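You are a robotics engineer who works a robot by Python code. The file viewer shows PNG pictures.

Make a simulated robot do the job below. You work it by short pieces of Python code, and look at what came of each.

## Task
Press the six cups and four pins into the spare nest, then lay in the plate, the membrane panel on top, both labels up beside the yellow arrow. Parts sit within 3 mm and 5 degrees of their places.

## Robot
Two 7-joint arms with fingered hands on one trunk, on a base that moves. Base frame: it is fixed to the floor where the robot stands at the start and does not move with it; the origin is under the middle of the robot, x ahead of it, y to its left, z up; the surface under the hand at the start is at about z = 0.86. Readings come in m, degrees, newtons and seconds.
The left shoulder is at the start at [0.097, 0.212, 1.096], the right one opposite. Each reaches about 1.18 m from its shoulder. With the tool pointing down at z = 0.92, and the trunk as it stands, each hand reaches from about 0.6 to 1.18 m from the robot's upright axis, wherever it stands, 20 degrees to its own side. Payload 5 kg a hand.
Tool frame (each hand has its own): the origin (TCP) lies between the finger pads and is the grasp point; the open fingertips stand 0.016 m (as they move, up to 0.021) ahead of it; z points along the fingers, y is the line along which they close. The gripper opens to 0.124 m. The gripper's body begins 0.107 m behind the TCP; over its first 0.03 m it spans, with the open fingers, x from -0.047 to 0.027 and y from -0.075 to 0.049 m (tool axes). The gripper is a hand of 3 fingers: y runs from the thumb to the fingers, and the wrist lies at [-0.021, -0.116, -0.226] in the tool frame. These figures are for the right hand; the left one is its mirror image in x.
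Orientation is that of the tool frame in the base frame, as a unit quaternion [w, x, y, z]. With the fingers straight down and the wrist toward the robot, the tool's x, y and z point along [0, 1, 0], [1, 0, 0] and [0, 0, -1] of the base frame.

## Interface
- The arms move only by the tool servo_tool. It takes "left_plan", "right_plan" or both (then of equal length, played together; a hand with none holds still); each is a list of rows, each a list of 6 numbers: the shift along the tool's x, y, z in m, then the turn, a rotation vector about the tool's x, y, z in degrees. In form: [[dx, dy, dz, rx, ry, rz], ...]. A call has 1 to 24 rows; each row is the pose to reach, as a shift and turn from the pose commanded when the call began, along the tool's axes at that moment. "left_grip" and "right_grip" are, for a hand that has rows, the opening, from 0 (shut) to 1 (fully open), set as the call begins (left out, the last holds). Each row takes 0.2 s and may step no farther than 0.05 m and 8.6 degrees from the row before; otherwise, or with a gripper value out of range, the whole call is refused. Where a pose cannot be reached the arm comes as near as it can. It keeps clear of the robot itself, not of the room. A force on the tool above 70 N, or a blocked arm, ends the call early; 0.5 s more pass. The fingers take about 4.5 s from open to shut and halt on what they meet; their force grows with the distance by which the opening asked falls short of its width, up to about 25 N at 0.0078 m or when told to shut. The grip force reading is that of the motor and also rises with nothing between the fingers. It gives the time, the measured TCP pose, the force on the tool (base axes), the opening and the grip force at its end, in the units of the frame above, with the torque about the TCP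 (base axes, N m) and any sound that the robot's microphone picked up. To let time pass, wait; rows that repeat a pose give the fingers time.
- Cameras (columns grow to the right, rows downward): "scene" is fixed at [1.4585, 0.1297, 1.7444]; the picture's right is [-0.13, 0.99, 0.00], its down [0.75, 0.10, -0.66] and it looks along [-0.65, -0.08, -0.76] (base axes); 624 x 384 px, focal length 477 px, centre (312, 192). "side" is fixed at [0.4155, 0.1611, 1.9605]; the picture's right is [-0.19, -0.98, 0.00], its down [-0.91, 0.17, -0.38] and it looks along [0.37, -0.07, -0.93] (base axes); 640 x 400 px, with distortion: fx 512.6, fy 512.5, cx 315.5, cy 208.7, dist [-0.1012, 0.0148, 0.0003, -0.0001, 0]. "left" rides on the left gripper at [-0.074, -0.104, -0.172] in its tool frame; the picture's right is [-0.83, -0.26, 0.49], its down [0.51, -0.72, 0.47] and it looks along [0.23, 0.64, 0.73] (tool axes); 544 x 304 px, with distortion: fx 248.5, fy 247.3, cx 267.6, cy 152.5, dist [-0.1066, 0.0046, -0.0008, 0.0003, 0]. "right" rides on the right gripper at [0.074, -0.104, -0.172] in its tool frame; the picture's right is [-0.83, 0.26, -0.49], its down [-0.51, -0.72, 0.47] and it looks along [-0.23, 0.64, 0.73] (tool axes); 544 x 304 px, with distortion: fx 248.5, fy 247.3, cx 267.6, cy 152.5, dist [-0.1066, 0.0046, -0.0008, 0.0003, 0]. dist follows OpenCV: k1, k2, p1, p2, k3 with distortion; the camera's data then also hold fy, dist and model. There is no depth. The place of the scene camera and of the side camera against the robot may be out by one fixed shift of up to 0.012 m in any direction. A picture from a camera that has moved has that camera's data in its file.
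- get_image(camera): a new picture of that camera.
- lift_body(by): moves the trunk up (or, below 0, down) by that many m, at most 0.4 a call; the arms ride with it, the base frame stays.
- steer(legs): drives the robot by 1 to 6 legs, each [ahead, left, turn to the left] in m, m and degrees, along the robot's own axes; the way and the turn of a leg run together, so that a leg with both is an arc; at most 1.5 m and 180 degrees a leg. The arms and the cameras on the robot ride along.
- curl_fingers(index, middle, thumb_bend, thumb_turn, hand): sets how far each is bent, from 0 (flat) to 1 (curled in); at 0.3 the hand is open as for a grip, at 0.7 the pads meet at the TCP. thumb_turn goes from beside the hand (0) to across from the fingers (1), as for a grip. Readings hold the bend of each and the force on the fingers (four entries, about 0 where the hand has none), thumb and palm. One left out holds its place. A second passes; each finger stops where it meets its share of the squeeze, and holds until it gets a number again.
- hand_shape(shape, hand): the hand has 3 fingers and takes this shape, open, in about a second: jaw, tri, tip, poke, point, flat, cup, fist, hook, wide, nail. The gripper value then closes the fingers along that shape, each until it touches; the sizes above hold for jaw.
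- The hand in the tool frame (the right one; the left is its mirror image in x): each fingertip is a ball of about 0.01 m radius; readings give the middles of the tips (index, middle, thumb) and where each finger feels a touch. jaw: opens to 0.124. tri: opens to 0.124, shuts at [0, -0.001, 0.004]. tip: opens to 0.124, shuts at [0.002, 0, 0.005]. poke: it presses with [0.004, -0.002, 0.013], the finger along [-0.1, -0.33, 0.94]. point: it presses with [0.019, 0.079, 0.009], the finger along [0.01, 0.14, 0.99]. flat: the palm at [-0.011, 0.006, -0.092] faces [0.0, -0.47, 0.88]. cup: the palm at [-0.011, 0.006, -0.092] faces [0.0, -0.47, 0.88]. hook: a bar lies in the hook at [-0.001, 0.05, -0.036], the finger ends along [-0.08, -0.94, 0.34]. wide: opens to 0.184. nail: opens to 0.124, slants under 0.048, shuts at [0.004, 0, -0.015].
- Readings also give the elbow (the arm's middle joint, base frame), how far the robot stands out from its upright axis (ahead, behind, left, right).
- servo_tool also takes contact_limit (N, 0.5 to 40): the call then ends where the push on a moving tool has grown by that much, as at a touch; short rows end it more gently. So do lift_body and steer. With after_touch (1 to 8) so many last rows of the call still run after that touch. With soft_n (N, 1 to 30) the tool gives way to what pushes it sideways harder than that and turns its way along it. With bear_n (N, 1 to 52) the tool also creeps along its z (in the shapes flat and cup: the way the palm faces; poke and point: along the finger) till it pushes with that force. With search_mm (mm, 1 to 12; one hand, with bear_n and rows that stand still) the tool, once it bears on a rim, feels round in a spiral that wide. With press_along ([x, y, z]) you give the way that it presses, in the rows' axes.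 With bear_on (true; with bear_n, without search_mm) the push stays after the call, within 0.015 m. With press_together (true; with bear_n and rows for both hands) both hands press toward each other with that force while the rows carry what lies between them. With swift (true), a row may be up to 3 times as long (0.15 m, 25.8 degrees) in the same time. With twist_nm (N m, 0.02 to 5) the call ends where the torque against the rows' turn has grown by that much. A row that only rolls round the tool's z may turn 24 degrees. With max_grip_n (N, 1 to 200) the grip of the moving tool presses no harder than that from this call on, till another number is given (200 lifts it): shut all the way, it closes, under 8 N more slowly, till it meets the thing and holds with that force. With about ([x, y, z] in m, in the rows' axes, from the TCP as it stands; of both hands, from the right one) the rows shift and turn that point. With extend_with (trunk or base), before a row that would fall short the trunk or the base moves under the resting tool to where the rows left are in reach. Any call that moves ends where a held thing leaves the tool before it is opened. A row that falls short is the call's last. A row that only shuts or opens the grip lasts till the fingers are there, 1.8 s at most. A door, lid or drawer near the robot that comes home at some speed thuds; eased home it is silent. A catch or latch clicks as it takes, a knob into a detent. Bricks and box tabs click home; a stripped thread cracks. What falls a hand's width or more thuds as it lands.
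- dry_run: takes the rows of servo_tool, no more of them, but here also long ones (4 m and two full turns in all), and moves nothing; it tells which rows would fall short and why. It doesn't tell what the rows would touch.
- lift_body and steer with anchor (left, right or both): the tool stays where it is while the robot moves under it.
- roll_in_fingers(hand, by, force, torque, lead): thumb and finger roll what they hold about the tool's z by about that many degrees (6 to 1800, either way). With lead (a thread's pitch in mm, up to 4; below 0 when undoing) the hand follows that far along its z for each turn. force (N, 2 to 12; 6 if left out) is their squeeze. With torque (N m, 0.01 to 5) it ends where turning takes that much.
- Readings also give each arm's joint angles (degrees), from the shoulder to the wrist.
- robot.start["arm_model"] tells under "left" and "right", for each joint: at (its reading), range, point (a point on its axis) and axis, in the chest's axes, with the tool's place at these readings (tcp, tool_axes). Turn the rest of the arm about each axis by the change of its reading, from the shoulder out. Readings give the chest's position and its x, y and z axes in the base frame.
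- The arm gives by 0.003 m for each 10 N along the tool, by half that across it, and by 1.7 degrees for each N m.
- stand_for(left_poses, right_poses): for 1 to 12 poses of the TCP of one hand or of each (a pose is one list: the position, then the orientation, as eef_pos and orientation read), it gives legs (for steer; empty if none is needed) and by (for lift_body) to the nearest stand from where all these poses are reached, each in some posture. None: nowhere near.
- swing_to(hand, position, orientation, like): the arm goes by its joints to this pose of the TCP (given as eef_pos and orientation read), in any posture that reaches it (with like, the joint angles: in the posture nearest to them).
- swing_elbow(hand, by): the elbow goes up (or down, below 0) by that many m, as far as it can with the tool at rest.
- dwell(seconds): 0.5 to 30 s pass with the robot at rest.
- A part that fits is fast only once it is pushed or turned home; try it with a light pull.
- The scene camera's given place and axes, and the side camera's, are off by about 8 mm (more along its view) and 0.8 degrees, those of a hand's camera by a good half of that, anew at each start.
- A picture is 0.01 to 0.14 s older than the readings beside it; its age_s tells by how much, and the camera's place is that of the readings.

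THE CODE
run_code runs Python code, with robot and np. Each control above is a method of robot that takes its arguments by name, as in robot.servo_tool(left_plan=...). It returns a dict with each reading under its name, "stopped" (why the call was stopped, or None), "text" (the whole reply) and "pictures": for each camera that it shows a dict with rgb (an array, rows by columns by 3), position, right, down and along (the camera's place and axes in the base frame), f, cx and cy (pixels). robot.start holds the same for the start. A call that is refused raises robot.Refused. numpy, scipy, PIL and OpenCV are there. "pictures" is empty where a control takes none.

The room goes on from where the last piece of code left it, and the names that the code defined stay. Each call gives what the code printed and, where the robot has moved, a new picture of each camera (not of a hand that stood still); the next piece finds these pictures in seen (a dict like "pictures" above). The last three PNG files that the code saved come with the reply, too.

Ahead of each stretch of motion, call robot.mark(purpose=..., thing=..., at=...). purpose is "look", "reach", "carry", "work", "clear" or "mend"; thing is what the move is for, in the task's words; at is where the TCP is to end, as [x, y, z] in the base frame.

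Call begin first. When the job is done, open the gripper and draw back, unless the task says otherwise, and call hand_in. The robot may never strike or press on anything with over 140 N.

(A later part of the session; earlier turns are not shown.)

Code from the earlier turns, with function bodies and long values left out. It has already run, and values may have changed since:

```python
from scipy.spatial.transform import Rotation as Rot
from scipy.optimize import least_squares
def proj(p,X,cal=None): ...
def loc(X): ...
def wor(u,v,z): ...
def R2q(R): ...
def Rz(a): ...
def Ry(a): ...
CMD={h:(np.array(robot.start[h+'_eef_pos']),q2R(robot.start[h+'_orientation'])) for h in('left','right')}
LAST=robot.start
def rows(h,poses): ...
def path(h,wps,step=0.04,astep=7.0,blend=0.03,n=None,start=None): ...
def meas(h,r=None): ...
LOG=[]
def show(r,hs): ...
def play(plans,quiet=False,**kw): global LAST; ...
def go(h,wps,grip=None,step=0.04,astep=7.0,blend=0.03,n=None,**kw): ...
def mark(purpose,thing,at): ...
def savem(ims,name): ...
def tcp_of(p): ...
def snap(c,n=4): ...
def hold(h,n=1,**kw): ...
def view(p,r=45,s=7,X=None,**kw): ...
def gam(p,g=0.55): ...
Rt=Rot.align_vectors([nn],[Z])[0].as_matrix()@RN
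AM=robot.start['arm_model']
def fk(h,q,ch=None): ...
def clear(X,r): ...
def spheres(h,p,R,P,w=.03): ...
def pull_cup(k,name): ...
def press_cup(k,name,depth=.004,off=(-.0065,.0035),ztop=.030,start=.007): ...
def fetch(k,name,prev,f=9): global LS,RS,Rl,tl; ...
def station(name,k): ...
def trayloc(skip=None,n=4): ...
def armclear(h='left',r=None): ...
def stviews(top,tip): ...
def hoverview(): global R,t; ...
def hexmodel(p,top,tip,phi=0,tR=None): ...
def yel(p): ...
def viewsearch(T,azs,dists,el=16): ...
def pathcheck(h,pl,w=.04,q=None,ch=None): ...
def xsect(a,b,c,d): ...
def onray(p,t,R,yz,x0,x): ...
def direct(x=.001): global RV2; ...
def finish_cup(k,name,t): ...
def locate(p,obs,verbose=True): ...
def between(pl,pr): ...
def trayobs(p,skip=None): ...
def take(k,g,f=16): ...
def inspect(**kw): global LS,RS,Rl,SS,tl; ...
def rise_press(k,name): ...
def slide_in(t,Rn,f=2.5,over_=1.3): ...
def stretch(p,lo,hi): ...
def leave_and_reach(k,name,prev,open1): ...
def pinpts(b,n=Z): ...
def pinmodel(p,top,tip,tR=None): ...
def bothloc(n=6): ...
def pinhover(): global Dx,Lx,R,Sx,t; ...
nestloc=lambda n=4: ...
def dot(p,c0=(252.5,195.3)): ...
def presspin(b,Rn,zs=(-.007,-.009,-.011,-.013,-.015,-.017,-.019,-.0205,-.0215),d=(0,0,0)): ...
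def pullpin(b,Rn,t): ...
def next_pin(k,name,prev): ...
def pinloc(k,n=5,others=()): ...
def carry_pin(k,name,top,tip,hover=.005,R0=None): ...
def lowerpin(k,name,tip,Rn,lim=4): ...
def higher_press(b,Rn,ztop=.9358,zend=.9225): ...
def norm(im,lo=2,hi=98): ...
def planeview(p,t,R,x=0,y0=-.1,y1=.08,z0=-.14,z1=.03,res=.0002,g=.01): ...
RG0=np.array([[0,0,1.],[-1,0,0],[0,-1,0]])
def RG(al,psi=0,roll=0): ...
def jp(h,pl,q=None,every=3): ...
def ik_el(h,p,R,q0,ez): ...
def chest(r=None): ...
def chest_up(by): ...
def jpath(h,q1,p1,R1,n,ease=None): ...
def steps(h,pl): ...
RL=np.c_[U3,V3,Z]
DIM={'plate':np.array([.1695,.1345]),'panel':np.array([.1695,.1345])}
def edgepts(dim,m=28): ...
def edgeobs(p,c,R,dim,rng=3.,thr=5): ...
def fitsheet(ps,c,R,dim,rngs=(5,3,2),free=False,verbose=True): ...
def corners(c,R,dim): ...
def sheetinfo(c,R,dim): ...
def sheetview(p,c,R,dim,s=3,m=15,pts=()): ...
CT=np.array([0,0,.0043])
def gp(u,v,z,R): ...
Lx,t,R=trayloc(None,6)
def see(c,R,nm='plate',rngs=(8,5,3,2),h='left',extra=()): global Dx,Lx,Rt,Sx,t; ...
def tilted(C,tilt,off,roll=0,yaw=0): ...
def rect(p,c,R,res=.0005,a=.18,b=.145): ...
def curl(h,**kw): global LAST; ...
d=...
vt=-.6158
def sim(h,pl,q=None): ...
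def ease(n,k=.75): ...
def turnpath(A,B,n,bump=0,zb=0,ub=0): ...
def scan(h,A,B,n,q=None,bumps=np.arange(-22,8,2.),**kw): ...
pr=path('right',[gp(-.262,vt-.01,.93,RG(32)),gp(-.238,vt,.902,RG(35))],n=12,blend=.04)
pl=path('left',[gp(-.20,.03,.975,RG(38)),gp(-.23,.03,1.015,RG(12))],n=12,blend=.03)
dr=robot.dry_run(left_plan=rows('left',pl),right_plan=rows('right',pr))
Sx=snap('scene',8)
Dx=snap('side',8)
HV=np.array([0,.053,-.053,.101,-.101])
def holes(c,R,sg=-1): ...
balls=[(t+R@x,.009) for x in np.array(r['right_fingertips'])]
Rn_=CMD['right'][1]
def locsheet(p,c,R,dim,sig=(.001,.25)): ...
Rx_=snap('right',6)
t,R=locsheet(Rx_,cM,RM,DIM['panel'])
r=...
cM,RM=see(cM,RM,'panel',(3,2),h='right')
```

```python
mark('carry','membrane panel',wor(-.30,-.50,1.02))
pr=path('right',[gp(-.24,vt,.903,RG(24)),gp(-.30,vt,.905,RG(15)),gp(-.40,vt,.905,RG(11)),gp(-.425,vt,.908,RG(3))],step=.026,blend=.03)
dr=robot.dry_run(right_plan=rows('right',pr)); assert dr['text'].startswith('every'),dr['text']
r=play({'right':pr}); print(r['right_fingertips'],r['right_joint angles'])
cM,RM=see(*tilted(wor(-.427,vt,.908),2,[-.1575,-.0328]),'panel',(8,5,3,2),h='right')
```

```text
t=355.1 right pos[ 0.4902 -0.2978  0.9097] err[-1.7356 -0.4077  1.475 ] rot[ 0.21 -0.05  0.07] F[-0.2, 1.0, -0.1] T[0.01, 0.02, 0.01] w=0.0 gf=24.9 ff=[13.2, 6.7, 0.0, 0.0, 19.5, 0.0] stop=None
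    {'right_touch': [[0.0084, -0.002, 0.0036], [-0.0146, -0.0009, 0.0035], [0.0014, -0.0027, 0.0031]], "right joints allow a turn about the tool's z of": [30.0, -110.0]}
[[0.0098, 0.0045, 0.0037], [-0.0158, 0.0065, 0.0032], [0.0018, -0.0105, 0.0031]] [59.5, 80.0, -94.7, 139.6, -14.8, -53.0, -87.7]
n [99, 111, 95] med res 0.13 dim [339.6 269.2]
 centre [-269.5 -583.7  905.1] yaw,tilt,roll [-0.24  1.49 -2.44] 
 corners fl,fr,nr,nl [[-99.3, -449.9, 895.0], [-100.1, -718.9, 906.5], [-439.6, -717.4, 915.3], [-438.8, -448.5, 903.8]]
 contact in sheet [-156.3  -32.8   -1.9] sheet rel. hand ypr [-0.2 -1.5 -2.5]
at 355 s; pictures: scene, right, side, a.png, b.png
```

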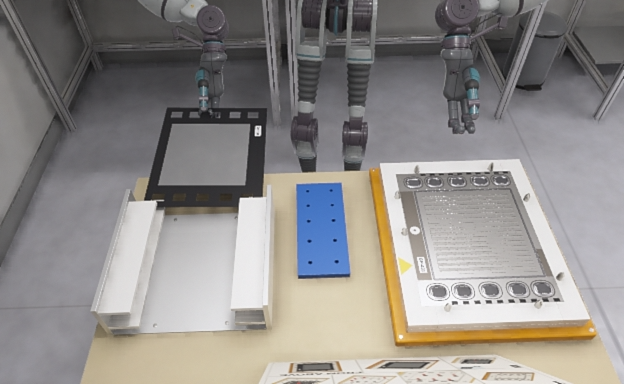

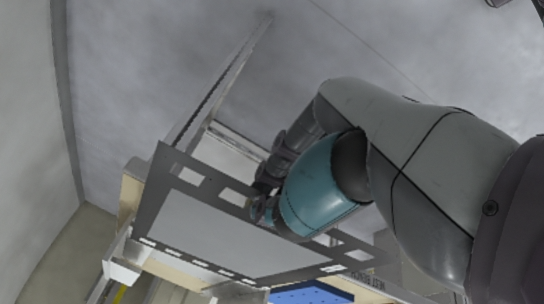

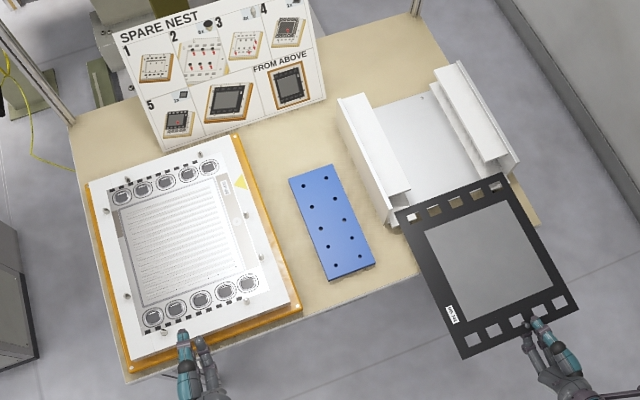

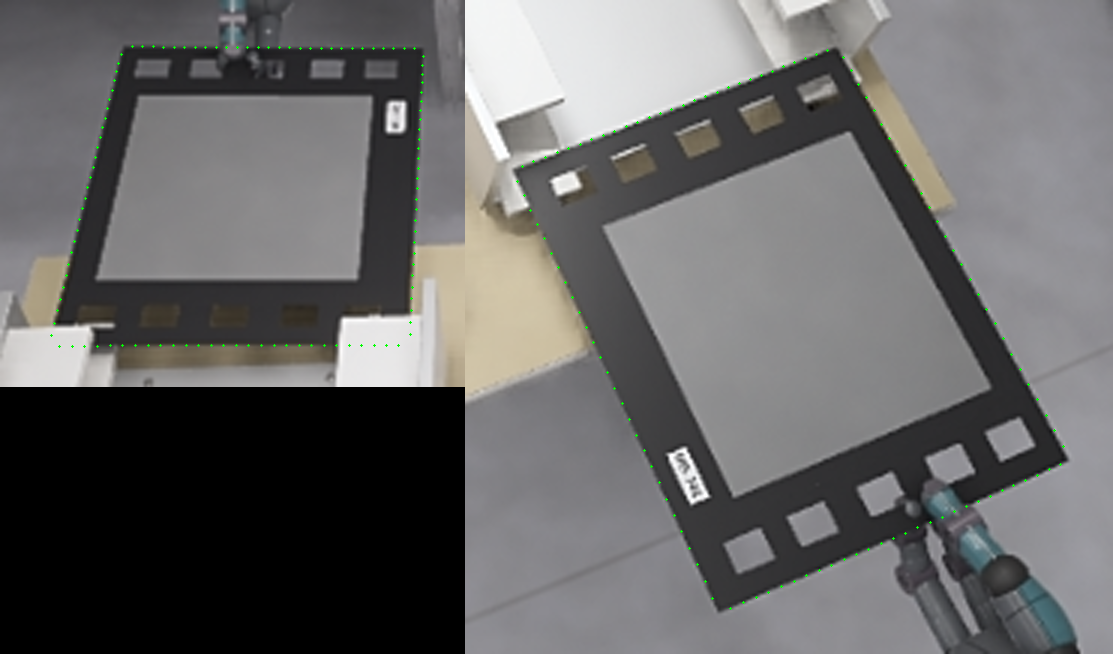

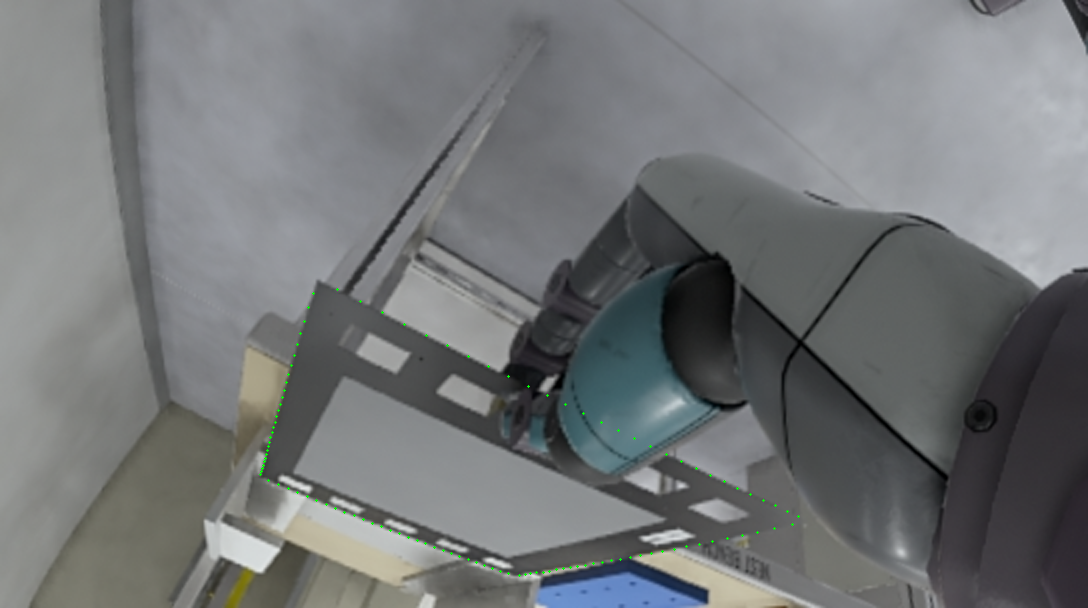

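```python
pr=path('right',[gp(-.426,vt,.925,RG(-6,0,1.5)),gp(-.424,vt,.955,RG(-12,0,2.5))],n=7,blend=.02)
Q,e,dq,C=sim('right',pr); print(Q[-1].round(),e)
dr=robot.dry_run(right_plan=rows('right',pr)); assert dr['text'].startswith('every'),dr['text']
r=play({'right':pr}); print(r['right_fingertips'],r['right_joint angles'])
best=None; Sx=snap('scene',4); Dx=snap('side',4)
def guess(C,off,yaw=0,tilts=np.arange(-14,10,1.5),rolls=(-3,0,3)):
    sc=[]
    for tl_ in tilts:
        for ro in rolls:
            c,R=tilted(C,tl_,off,ro,yaw); sc.append((sum(edgeobs(p,c,R,DIM['panel'],2.5)[3].sum() for p in (Sx,Dx)),tl_,ro))
    s,tl_,ro=max(sc); return tilted(C,tl_,off,ro,yaw)
t,R=meas('right')
cM,RM=see(*guess(t+R@CT,[-.1563,-.0328]),'panel',(6,4,3,2),h='right')
```

```text
[ 55.  81. -94. 139. -39. -54. -72.] 0.00026360359050549715
t=356.9 right pos[ 0.4908 -0.2985  0.9554] err[-2.2009 -1.3324  1.2932] rot[0.21 0.1  0.06] F[-0.4, -0.4, -0.2] T[0.0, 0.03, 0.04] w=0.0 gf=24.9 ff=[13.8, 7.3, 0.0, 0.0, 20.8, 0.0] stop=None
    {'right_touch': [[0.0093, -0.0022, 0.0042], [-0.0149, -0.0013, 0.0035], [0.0009, -0.0034, 0.0027]], "right joints allow a turn about the tool's z of": [220.0, -120.0]}
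[[0.0098, 0.0045, 0.0037], [-0.0158, 0.0065, 0.0032], [0.0018, -0.0105, 0.0031]] [54.2, 81.3, -93.4, 139.7, -38.7, -54.0, -71.9]
n [112, 111, 88] med res 0.15 dim [339.6 269.2]
 centre [-272.  -585.6  986.5] yaw,tilt,roll [ -0.75 -10.85  -0.42] 
 corners fl,fr,nr,nl [[-103.3, -453.2, 1017.5], [-107.1, -722.3, 1019.4], [-440.6, -718.0, 955.5], [-436.8, -448.8, 953.6]]
 contact in sheet [-156.4  -33.    -1.7] sheet rel. hand ypr [-0.3  1.1 -3.2]
at 357 s; pictures: scene, right, side, a.png, b.png
```

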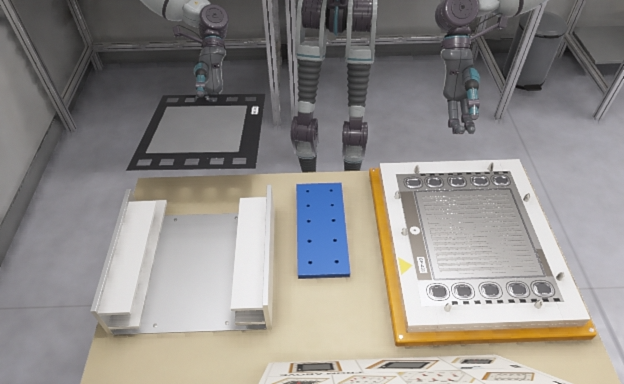

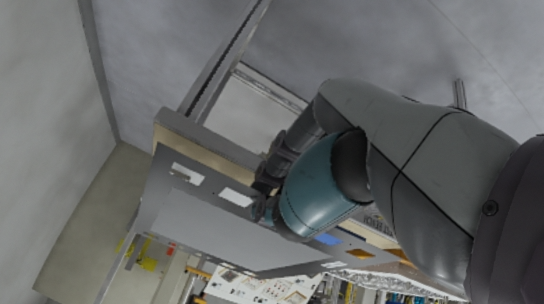

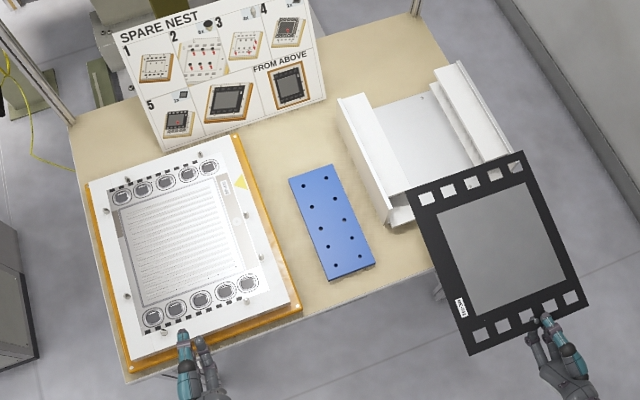

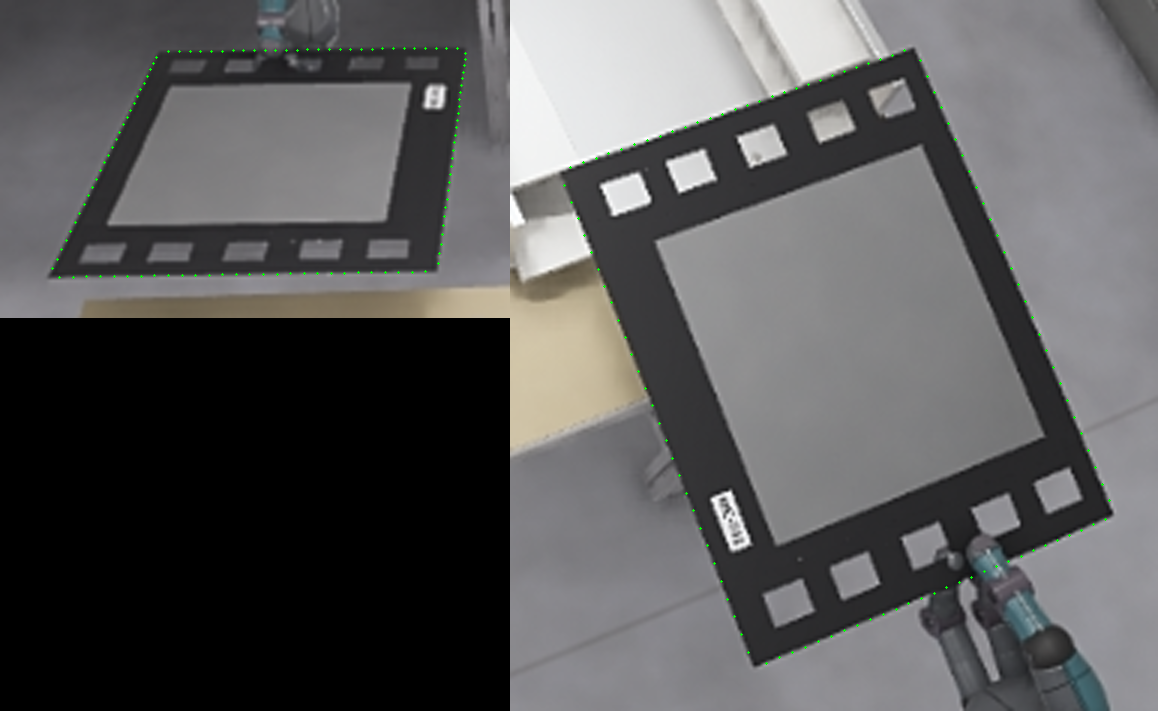

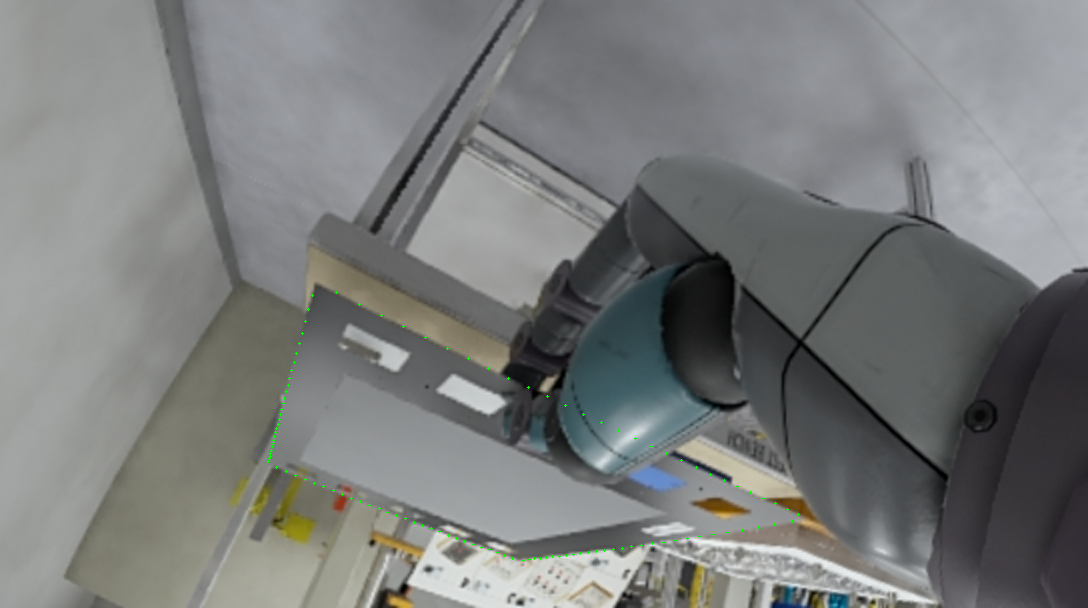

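```python
t,R=tcp_of(Lx); SHR=(R.T@(cM-t),R.T@RM)
def near_ik(h,p,R,qg):
    q0=np.array(LAST[h+'_joint angles']); lo,hi=np.array(AM[h]['range']).T
    def res(q):
        t,Rt,P,A=fk(h,q); return np.r_[p-t,.3*Rot.from_matrix(R@Rt.T).as_rotvec(),2e-5*(q-q0)]
    s=least_squares(res,qg,bounds=(lo+3,hi-3),xtol=1e-12,ftol=1e-14,gtol=1e-14); print(h,s.x.round(),np.linalg.norm(s.fun[:6]).round(5)); return s.x
def swingcheck(h,q1,SH=None):
    q0=np.array(LAST[h+'_joint angles'])
    for s in np.linspace(0,1,9):
        p,R,P,A=fk(h,q0+(q1-q0)*s); C_,r_=spheres(h,p,R,P,.03); o=''
        if SH is not None:
            c,Rs=p+R@SH[0],R@SH[1]; X=c+edgepts(DIM['panel'])[0]@Rs.T; o=(clear(X,0).min().round(3),Rot.from_matrix(RL.T@Rs).as_euler('ZYX',True).round(),X[:,0].min().round(2))
        print(loc(p).round(3),P[3].round(2),clear(C_,r_).min().round(3),o)
HR=gp(-.30,-.50,1.04,RG(-1,85,3.2)); cH,RH=HR[0]+HR[1]@SHR[0],HR[1]@SHR[1]; sheetinfo(cH,RH,DIM['panel'])
def leftgrasp(c,R,back=0,al=0):
    Rg=R@Rz(180)@Ry(al)@RG0; return (c+R@[.1572+back,-.034,0]-Rg@CT,Rg)
HLw=leftgrasp(cH,RH,.09)
qR=near_ik('right',*HR,[90,70,-100,105,-40,50,-80]); swingcheck('right',qR,SHR)
qL=near_ik('left',*HLw,[114,77,-125,111,-31,43,-94]); swingcheck('left',qL)
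q0=np.array(LAST['right_joint angles']); Cl,rl=spheres('left',*HLw,fk('left',qL)[2],.03)
print(min((np.linalg.norm((lambda p,R:p+R@SHR[0]+edgepts(DIM['panel'])[0]@(R@SHR[1]).T)(*fk('right',q0+(qR-q0)*s)[:2])[:,None]-Cl,axis=2)-rl).min() for s in np.linspace(0,1,30)))
```

```text
centre [-318.5 -341.2 1041.5] yaw,tilt,roll [84.74  0.08  0.04] 
 corners fl,fr,nr,nl [[-437.0, -159.8, 1041.4], [-169.0, -184.4, 1041.2], [-200.1, -522.6, 1041.6], [-468.1, -498.0, 1041.8]]
right [ 90.  67. -91. 105. -45.  56. -78.] 1e-05
[-0.43  -0.616  0.955] [ 0.1  -0.68  1.24] 0.153 (np.float64(0.046), array([ -1., -11.,  -0.]), np.float64(0.46))
[-0.388 -0.582  0.955] [ 0.12 -0.68  1.24] 0.115 (np.float64(0.04), array([ 10., -12.,   1.]), np.float64(0.46))
[-0.355 -0.551  0.959] [ 0.14 -0.67  1.23] 0.088 (np.float64(0.037), array([ 22., -13.,   1.]), np.float64(0.46))
[-0.329 -0.524  0.966] [ 0.16 -0.67  1.23] 0.074 (np.float64(0.038), array([ 33., -13.,  -0.]), np.float64(0.46))
[-0.312 -0.504  0.975] [ 0.18 -0.66  1.23] 0.072 (np.float64(0.041), array([ 44., -12.,  -1.]), np.float64(0.45))
[-0.302 -0.491  0.987] [ 0.2  -0.66  1.24] 0.073 (np.float64(0.048), array([ 55., -10.,  -2.]), np.float64(0.45))
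[-0.297 -0.487  1.001] [ 0.21 -0.65  1.24] 0.079 (np.float64(0.058), array([65., -7., -2.]), np.float64(0.44))
[-0.297 -0.491  1.018] [ 0.23 -0.64  1.25] 0.088 (np.float64(0.071), array([75., -4., -1.]), np.float64(0.43))
[-0.3   -0.504  1.04 ] [ 0.25 -0.64  1.27] 0.105 (np.float64(0.089), array([85.,  0.,  0.]), np.float64(0.41))
left [ 134.   73. -144.  112.  -28.   42.  -94.] 1e-05
[-0.233  0.029  1.017] [0.17 0.67 1.32] 0.03 
[-0.194 -0.008  1.033] [0.17 0.67 1.33] 0.036 
[-0.168 -0.044  1.053] [0.18 0.67 1.33] 0.045 
[-0.157 -0.077  1.07 ] [0.18 0.67 1.34] 0.059 
[-0.16  -0.104  1.081] [0.18 0.67 1.34] 0.068 
[-0.175 -0.122  1.083] [0.19 0.67 1.35] 0.069 
[-0.199 -0.128  1.076] [0.19 0.67 1.36] 0.063 
[-0.229 -0.119  1.061] [0.19 0.67 1.37] 0.053 
[-0.262 -0.094  1.041] [0.2  0.66 1.37] 0.05 
0.0216050481304412
at 357 s; pictures: none, as the robot has not moved
```

```python
def swing(h,p,R,like):
    global LAST
    r=robot.swing_to(hand=h,position=[float(a) for a in p],orientation=[float(a) for a in R2q(R)],like=[float(a) for a in like]); LAST=r; LOG.append({k:v for k,v in r.items() if k!='pictures'})
    CMD[h]=(p,R); show(r,[h]); print(r[h+'_joint angles'],r[h+'_fingertips'])
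    if r['stopped']: CMD[h]=meas(h)
    return r
print(R2q(meas('right')[1]),LAST['right_orientation'])
mark('carry','membrane panel',HR[0])
r=swing('right',*HR,qR)
t,R=meas('right'); cM,RM=see(t+R@SHR[0],R@SHR[1],'panel',(6,4,3,2),h='right')
```

```text
[0.6041749339687423, -0.4701361241147498, 0.4191213532001706, -0.4881413373787189] [0.604, -0.47, 0.419, -0.488]
t=362.9 right pos[ 0.5983 -0.1656  1.0403] err[-1.5475 -0.1557  0.3749] rot[ 0.03 -0.16 -0.13] F[0.3, -0.3, -0.4] T[-0.02, -0.01, 0.0] w=0.0 gf=25.1 ff=[14.4, 6.6, 0.1, 0.0, 20.7, 0.0] stop=None
    {'right_touch': [[0.0073, -0.0019, 0.0033], [-0.0148, -0.0007, 0.0038], [0.0011, -0.0012, 0.0012]]}
[87.4, 66.9, -87.7, 104.9, -46.2, 56.4, -77.7] [[0.0084, 0.0052, 0.0046], [-0.0152, 0.0061, 0.0044], [0.0006, -0.0098, 0.0025]]
n [95, 94, 91] med res 0.24 dim [339.6 269.2]
 centre [-318.9 -341.6 1040.1] yaw,tilt,roll [84.53  0.65  0.56] 
 corners fl,fr,nr,nl [[-436.7, -159.7, 1039.5], [-168.8, -185.4, 1036.9], [-201.1, -523.5, 1040.7], [-469.1, -497.8, 1043.4]]
 contact in sheet [-155.9  -33.    -1.5] sheet rel. hand ypr [-0.4  1.6 -2.6]
at 363 s; pictures: scene, right, side, a.png, b.png
```

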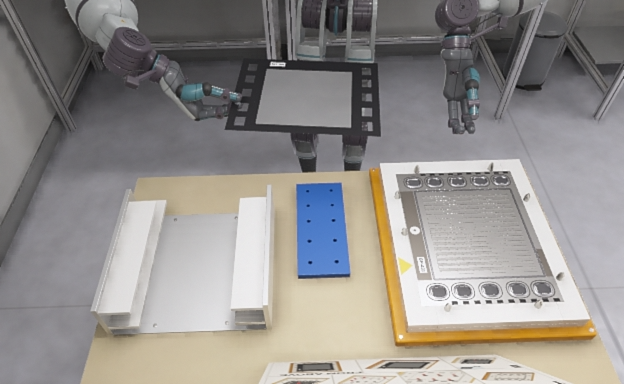

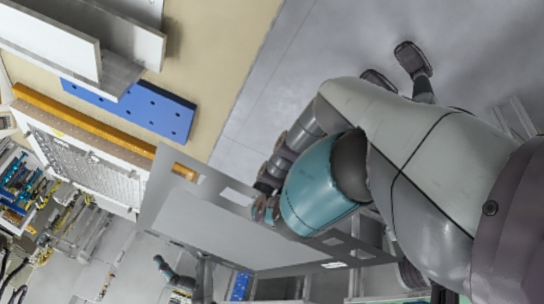

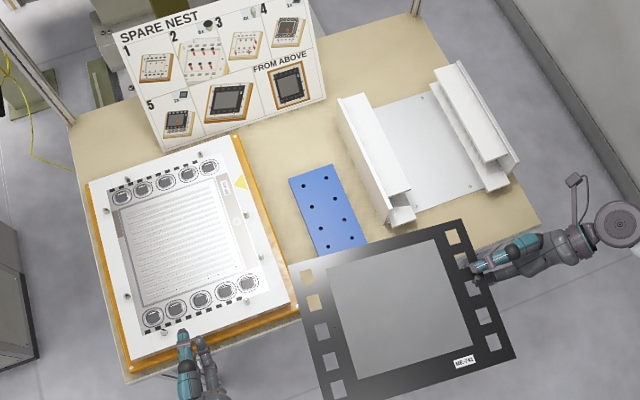

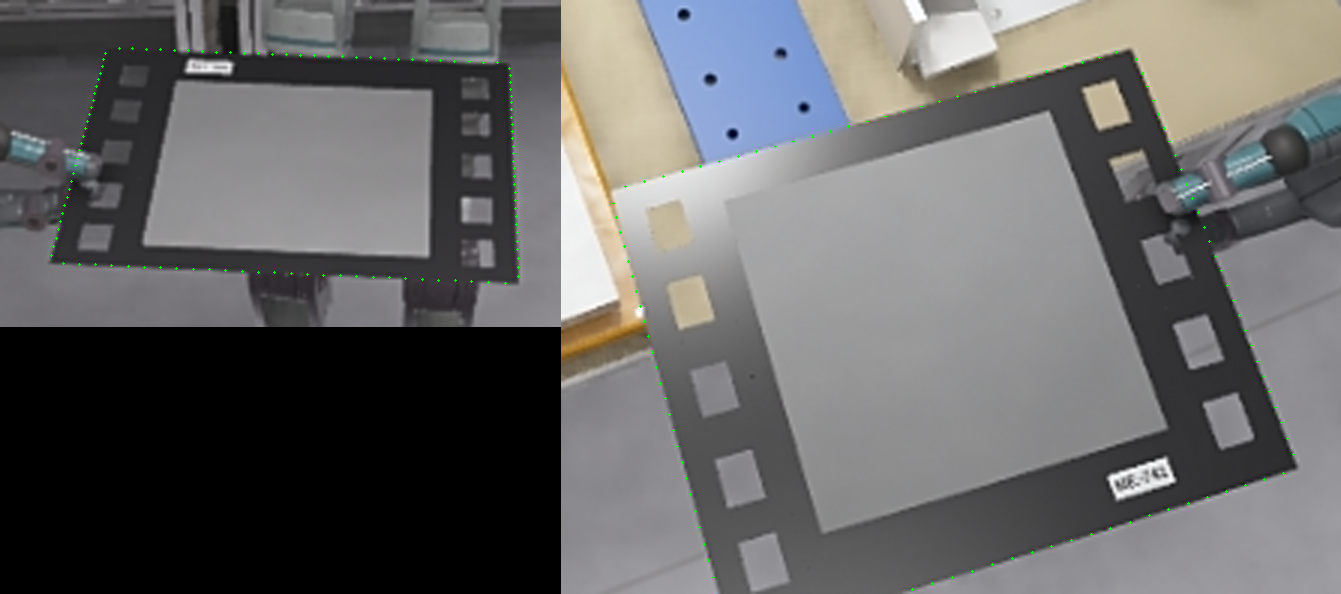

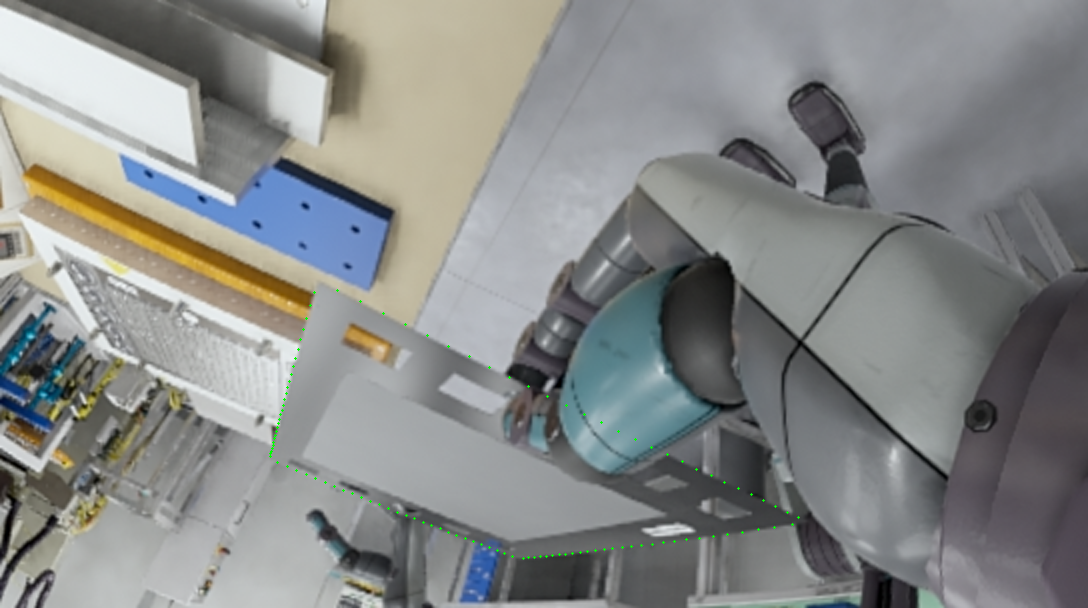

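```python
HLw=leftgrasp(cM,RM,.075)
qL,e=ik_el('left',*HLw,[110,77,-120,111,-35,43,-88],1.315); print(qL.round(),e); swingcheck('left',qL)
q0=np.array(LAST['left_joint angles']); X=cM+edgepts(DIM['panel'])[0]@RM.T
def dmin(q):
    p,R,P,A=fk('left',q); C_,r_=spheres('left',p,R,P,.03); return (np.linalg.norm(X[:,None]-C_,axis=2)-r_).min()
d=min(dmin(q0+(qL-q0)*s) for s in np.linspace(0,1,30)); print(d); assert d>.015
mark('reach','membrane panel',leftgrasp(cM,RM)[0])
r=swing('left',*HLw,qL)
CMD['left']=meas('left'); Lx=snap('left',8); t,R=locsheet(Lx,cM,RM,DIM['panel']); print(RM.T@(t+R@CT-cM)*1000)
savem([sheetview(gam(Lx,.7),cM,RM,DIM['panel'],2,pts=[np.array(holes(cM,RM))])],'a.png')
```

```text
[ 106.   77. -112.  111.  -40.   46.  -84.] 6.416222280798955e-13
[-0.233  0.029  1.016] [0.17 0.67 1.32] 0.029 
[-0.19  -0.011  1.04 ] [0.17 0.67 1.32] 0.04 
[-0.163 -0.05   1.067] [0.17 0.67 1.32] 0.058 
[-0.153 -0.086  1.091] [0.17 0.67 1.32] 0.077 
[-0.158 -0.115  1.105] [0.17 0.67 1.32] 0.085 
[-0.176 -0.136  1.106] [0.18 0.67 1.32] 0.086 
[-0.203 -0.143  1.094] [0.18 0.67 1.32] 0.078 
[-0.233 -0.135  1.069] [0.18 0.67 1.32] 0.061 
[-0.263 -0.109  1.037] [0.18 0.67 1.32] 0.047 
0.009873680313807594
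Traceback (most recent call last):
  File "code179", line 6, in <module>
    d=min(dmin(q0+(qL-q0)*s) for s in np.linspace(0,1,30)); print(d); assert d>.015
                                                                             ^^^^^^
AssertionError
at 363 s; pictures: none, as the robot has not moved
```

```python
HLw=leftgrasp(cM,RM,.095)
qL,e=ik_el('left',*HLw,[110,77,-120,111,-35,43,-88],1.33); print(qL.round(),e)
d=min(dmin(q0+(qL-q0)*s) for s in np.linspace(0,1,30)); print(d); assert d>.02
mark('reach','membrane panel',leftgrasp(cM,RM)[0])
r=swing('left',*HLw,qL)
CMD['left']=meas('left'); Lx=snap('left',8); t,R=locsheet(Lx,cM,RM,DIM['panel']); print(RM.T@(t+R@CT-cM)*1000)
savem([sheetview(gam(Lx,.7),cM,RM,DIM['panel'],2,pts=[np.array(holes(cM,RM))])],'a.png')
```

```text
[ 114.   77. -122.  110.  -36.   46.  -88.] 1.3984221919192916e-11
0.025791220361589706
t=366.5 left pos[0.5677 0.2505 1.036 ] err[-0.2761  0.5217 -0.8724] rot[-0.06  0.19 -0.09] F[-0.5, 0.5, 0.0] T[0.03, 0.01, 0.04] w=0.03 gf=0.1 ff=[0.1, 0.1, 0.1, 0.0, 0.1, 0.0] stop=None
    {'right_touch': [[0.007, -0.0019, 0.0034], [-0.0151, -0.0009, 0.0041], [0.0015, -0.002, 0.0022]]}
[111.3, 77.8, -117.9, 110.5, -37.2, 46.8, -87.0] [[-0.0081, 0.0244, 0.0052], [0.0167, 0.0248, 0.005], [0.0, -0.0263, 0.0038]]
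located [-0.2612 -0.0888  1.0352] minus meas [-0.3821  0.1281 -0.826 ] med 0.2
[252.9175 -33.408   -1.6918]
at 367 s; pictures: scene, left, side, a.png
```

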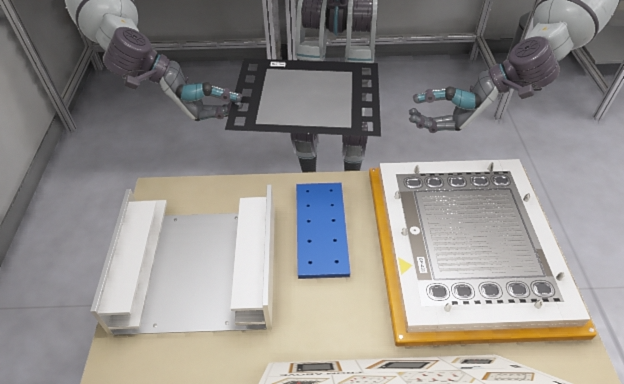

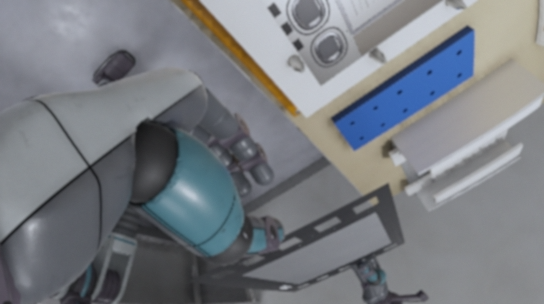

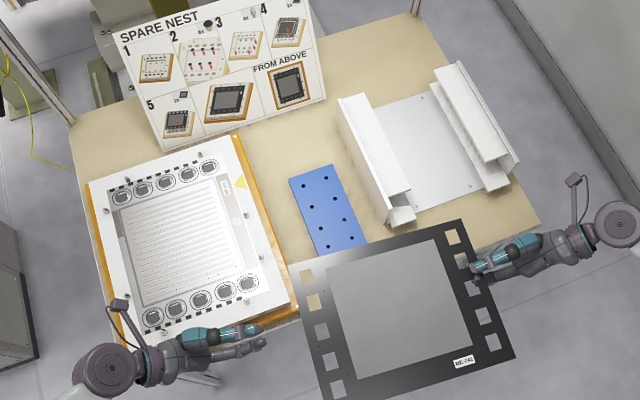

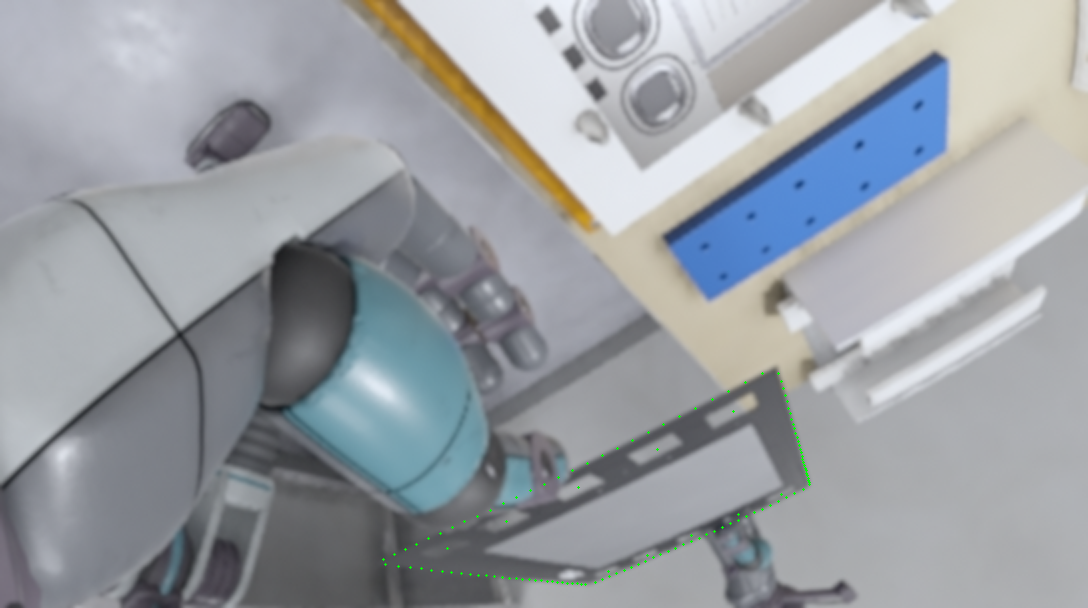

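```python
CMD['left']=(t,HLw[1]); HL=leftgrasp(cM,RM,0,1)
pl=path('left',[HL],step=.022); dr=robot.dry_run(left_plan=rows('left',pl)); assert dr['text'].startswith('every'),dr['text']
r=play({'left':pl},left_grip=.016/.124)
Lx=snap('left',6); t,R=locsheet(Lx,cM,RM,DIM['panel']); q=RM.T@(t+R@CT-cM)*1000; print(q)
if abs(q[0]-157.2)<2 and abs(q[2])<3.5:
    r=hold('left',1,left_grip=0.0,max_grip_n=200)
    if r['left_grasp_force']<15: r=hold('left',1,left_grip=0.0)
    print(r['left_fingertips'],r['right_force'],r['right_finger forces'])
cM,RM=see(cM,RM,'panel',(4,3,2))
```

```text
t=368.3 left pos[0.5743 0.1546 1.0385] err[-0.9481 -0.6634  0.4719] rot[-0.09  0.15  0.24] F[-0.7, 0.4, -0.3] T[-0.06, 0.01, 0.0] w=0.0162 gf=0.1 ff=[0.1, 0.0, 0.0, 0.0, 0.0, 0.0] stop=None
    {'right_touch': [[0.0072, -0.0015, 0.004], [-0.0146, -0.0005, 0.004], [0.0019, -0.0021, 0.0019]], "left joints allow a turn about the tool's z of": [50.0, -310.0]}
located [-0.2696 -0.1852  1.0379] minus meas [ 1.236  -0.3811 -0.6324] med 0.31
[156.1384 -34.2308  -0.1666]
t=370.0 left pos[0.5762 0.155  1.0392] err[ 0.9519 -0.2634  1.1719] rot[-0.09  0.23  0.32] F[0.5, -0.2, 0.6] T[0.02, -0.02, 0.07] w=0.0 gf=25.0 ff=[15.7, 7.6, 0.0, 0.1, 23.4, 0.1] stop=None
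    {'left_mean force': [0.18, -0.5, 0.2], 'left_touch': [[-0.0044, -0.0004, 0.0038], [0.0173, -0.0015, 0.0044], [0.0024, -0.0015, 0.0032]], 'right_mean force': [-0.14, 0.21, -0.44], 'right_touch': [[0.0081, -0.0023, 0.0051], [-0.016, -0.0004, 0.0041], [-0.0002, -0.0026, 0.0015]], "left joints allow a turn about the tool's z of": [50.0, -310.0]}
[[-0.0037, 0.0048, 0.0043], [0.0174, 0.0061, 0.0041], [0.0024, -0.0086, 0.0034]] [-0.2, 1.7, -0.8] [13.9, 6.6, 0.0, 0.0, 20.3, 0.0]
located [0.5766 0.1546 1.0376] minus cmd [ 1.4014 -0.6528 -0.4092] res px [0.23 0.09 0.05 0.09 0.08 0.29 0.12 0.05 0.29]
n [94, 93, 83] med res 0.13 dim [339.6 269.2]
 centre [-320.9 -340.9 1040.4] yaw,tilt,roll [85.31  0.25  0.71] 
 corners fl,fr,nr,nl [[-441.2, -160.6, 1041.4], [-172.9, -182.7, 1038.0], [-200.6, -521.1, 1039.5], [-468.9, -499.1, 1042.8]]
 contact in sheet [155.4 -39.5  -1.7] sheet rel. hand ypr [-179.5    0.7    0. ]
at 370 s; pictures: scene, left, side, a.png, b.png
```

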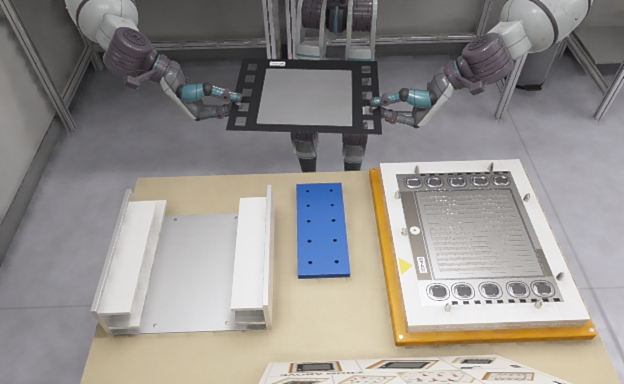

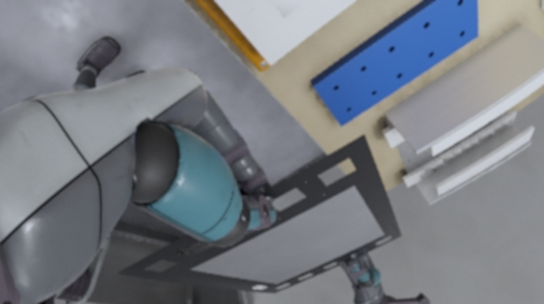

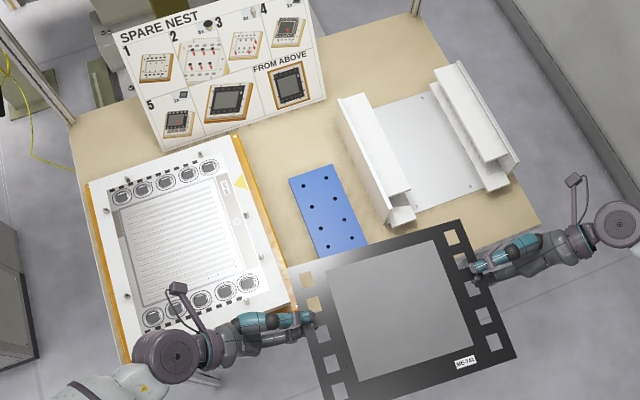

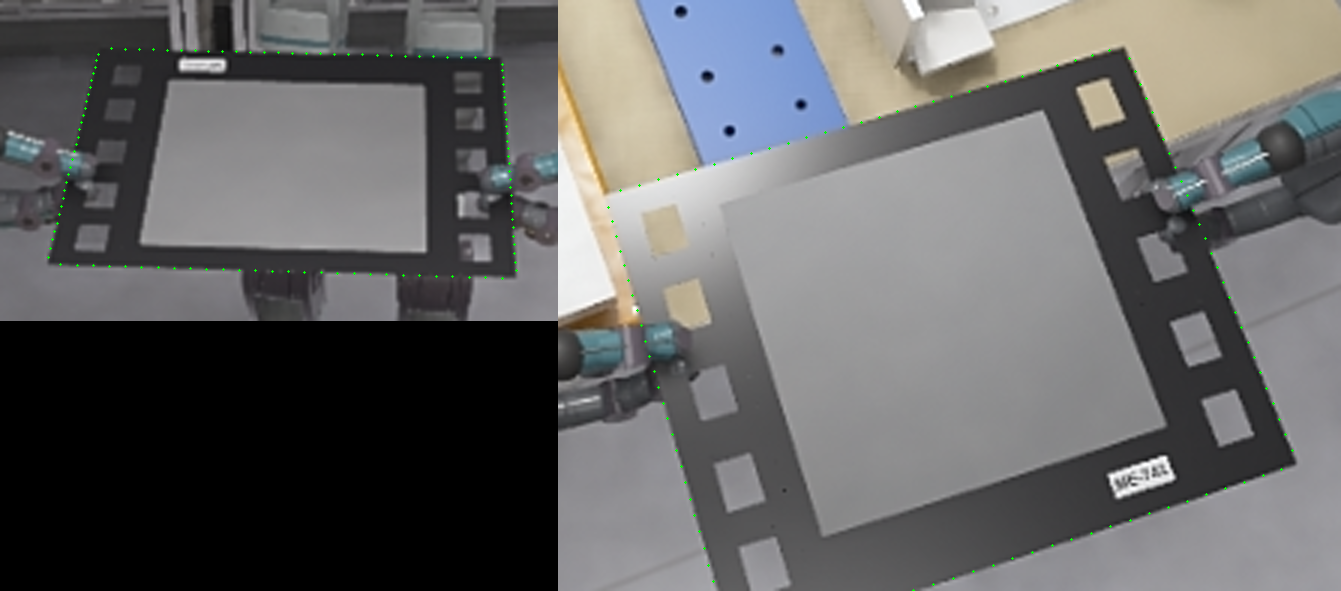

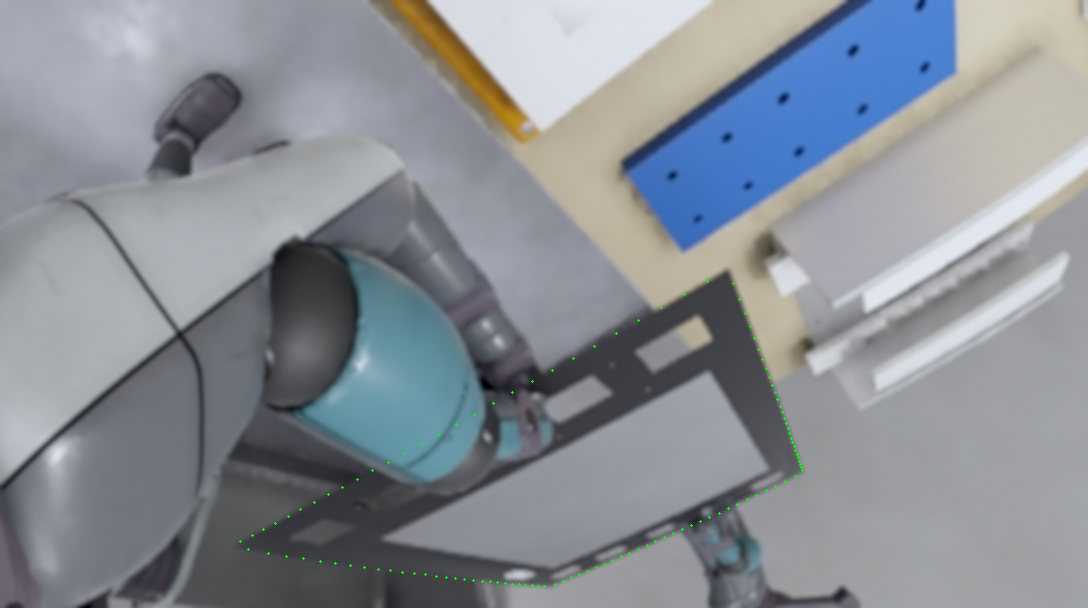

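```python
p0,R0=CMD['right']; d=-R0[:,2]
mark('clear','membrane panel',p0+d*.13)
r=hold('right',1,right_grip=.03/.124)
assert r['right_grip_width']>.012
r=go('right',[(p0+d*.13,R0)],step=.03)
print(r['left_fingertips'],r['left_finger forces'])
cM,RM=see(cM,RM@Rz(180),'panel',(8,5,3,2))
SHL=(Rt.T@(cM-t),Rt.T@RM)
def handfor(c,R,SH=None):
    SH=SH or SHL; Rh=R@SH[1].T; return c-Rh@SH[0],Rh
def farpose(uf,zf,tilt,v=-.0032):
    R=RL@Ry(tilt); return wor(uf,v,zf)-R@[DIM['panel'][0],0,0],R
HV_=handfor(*farpose(.164,.975,6)); print(loc(HV_[0]))
qL=near_ik('left',*HV_,[105,73,-119,129,10,-63,-80]); swingcheck('left',qL,SHL)
```

```text
t=371.6 right pos[ 0.6003 -0.1655  1.0404] err[ 0.4525 -0.0557  0.4749] rot[ 0.19 -0.07 -0.22] F[-0.3, 1.0, 0.3] T[0.01, 0.01, 0.0] w=0.0281 gf=0.0 ff=[0.0, 0.0, 0.0, 0.1, 0.0, 0.0] stop=None
    {'left_mean force': [0.21, -0.22, 0.14], 'left_touch': [[-0.0045, -0.0013, 0.0038], [0.0173, -0.002, 0.0046], [0.0017, -0.0018, 0.0033]], 'right_mean force': [-0.2, 0.37, 0.18], "right joints allow a turn about the tool's z of": [300.0, -100.0]}
t=373.3 right pos[ 0.611  -0.2948  1.0381] err[0.2639 0.1677 0.4402] rot[ 0.19 -0.07 -0.06] F[-0.3, 0.6, -0.7] T[0.02, -0.01, -0.02] w=0.0282 gf=0.1 ff=[0.1, 0.1, 0.0, 0.1, 0.0, 0.0] stop=None
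    {'left_touch': [[-0.0081, -0.0015, 0.004], [0.0155, 0.0, 0.0057], [0.0007, -0.0019, 0.0031]], "right joints allow a turn about the tool's z of": [80.0, -60.0]}
[[-0.0088, 0.0053, 0.0033], [0.0151, 0.0066, 0.005], [0.0024, -0.0086, 0.0034]] [12.8, 10.3, 0.0, 0.1, 23.0, 0.0]
located [0.5765 0.1548 1.0377] minus cmd [ 1.2228 -0.5033 -0.3601] res px [0.18 0.11 0.05 0.05 0.09 0.32 0.14 0.09 0.2 ]
n [102, 94, 78] med res 0.24 dim [339.6 269.2]
 centre [-323.4 -339.8 1035.4] yaw,tilt,roll [-95.58   0.91   2.57] 
 corners fl,fr,nr,nl [[-206.1, -521.9, 1038.8], [-473.7, -495.6, 1026.7], [-440.7, -157.7, 1032.0], [-173.1, -184.0, 1044.1]]
 contact in sheet [-155.3   39.5   -2. ] sheet rel. hand ypr [-0.4  0.5  3.3]
[-0.1638  0.0363  1.0074]
left [ 117.   74. -129.  130.   18.  -57.  -82.] 1e-05
[-0.269 -0.185  1.039] [0.23 0.65 1.33] 0.053 (np.float64(0.092), array([-96.,   1.,   3.]), np.float64(0.4))
[-0.238 -0.196  1.064] [0.23 0.65 1.33] 0.058 (np.float64(0.129), array([-85.,  -6.,   3.]), np.float64(0.44))
[-0.205 -0.193  1.081] [0.23 0.65 1.33] 0.068 (np.float64(0.145), array([-73., -11.,   1.]), np.float64(0.48))
[-0.174 -0.176  1.09 ] [0.22 0.66 1.33] 0.072 (np.float64(0.15), array([-60., -13.,  -1.]), np.float64(0.53))
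[-0.148 -0.147  1.087] [0.22 0.66 1.33] 0.07 (np.float64(0.144), array([-47., -13.,  -4.]), np.float64(0.58))
[-0.132 -0.108  1.075] [0.21 0.66 1.33] 0.062 (np.float64(0.129), array([-35., -11.,  -6.]), np.float64(0.62))
[-0.128 -0.063  1.056] [0.21 0.66 1.33] 0.045 (np.float64(0.11), array([-22.,  -6.,  -6.]), np.float64(0.65))
[-0.138 -0.014  1.032] [0.21 0.66 1.33] 0.024 (np.float64(0.089), array([-11.,  -0.,  -4.]), np.float64(0.66))
[-0.164  0.036  1.007] [0.2  0.66 1.33] 0.005 (np.float64(0.038), array([-0.,  6., -0.]), np.float64(0.62))
at 373 s; pictures: scene, right, side, a.png, b.png
```

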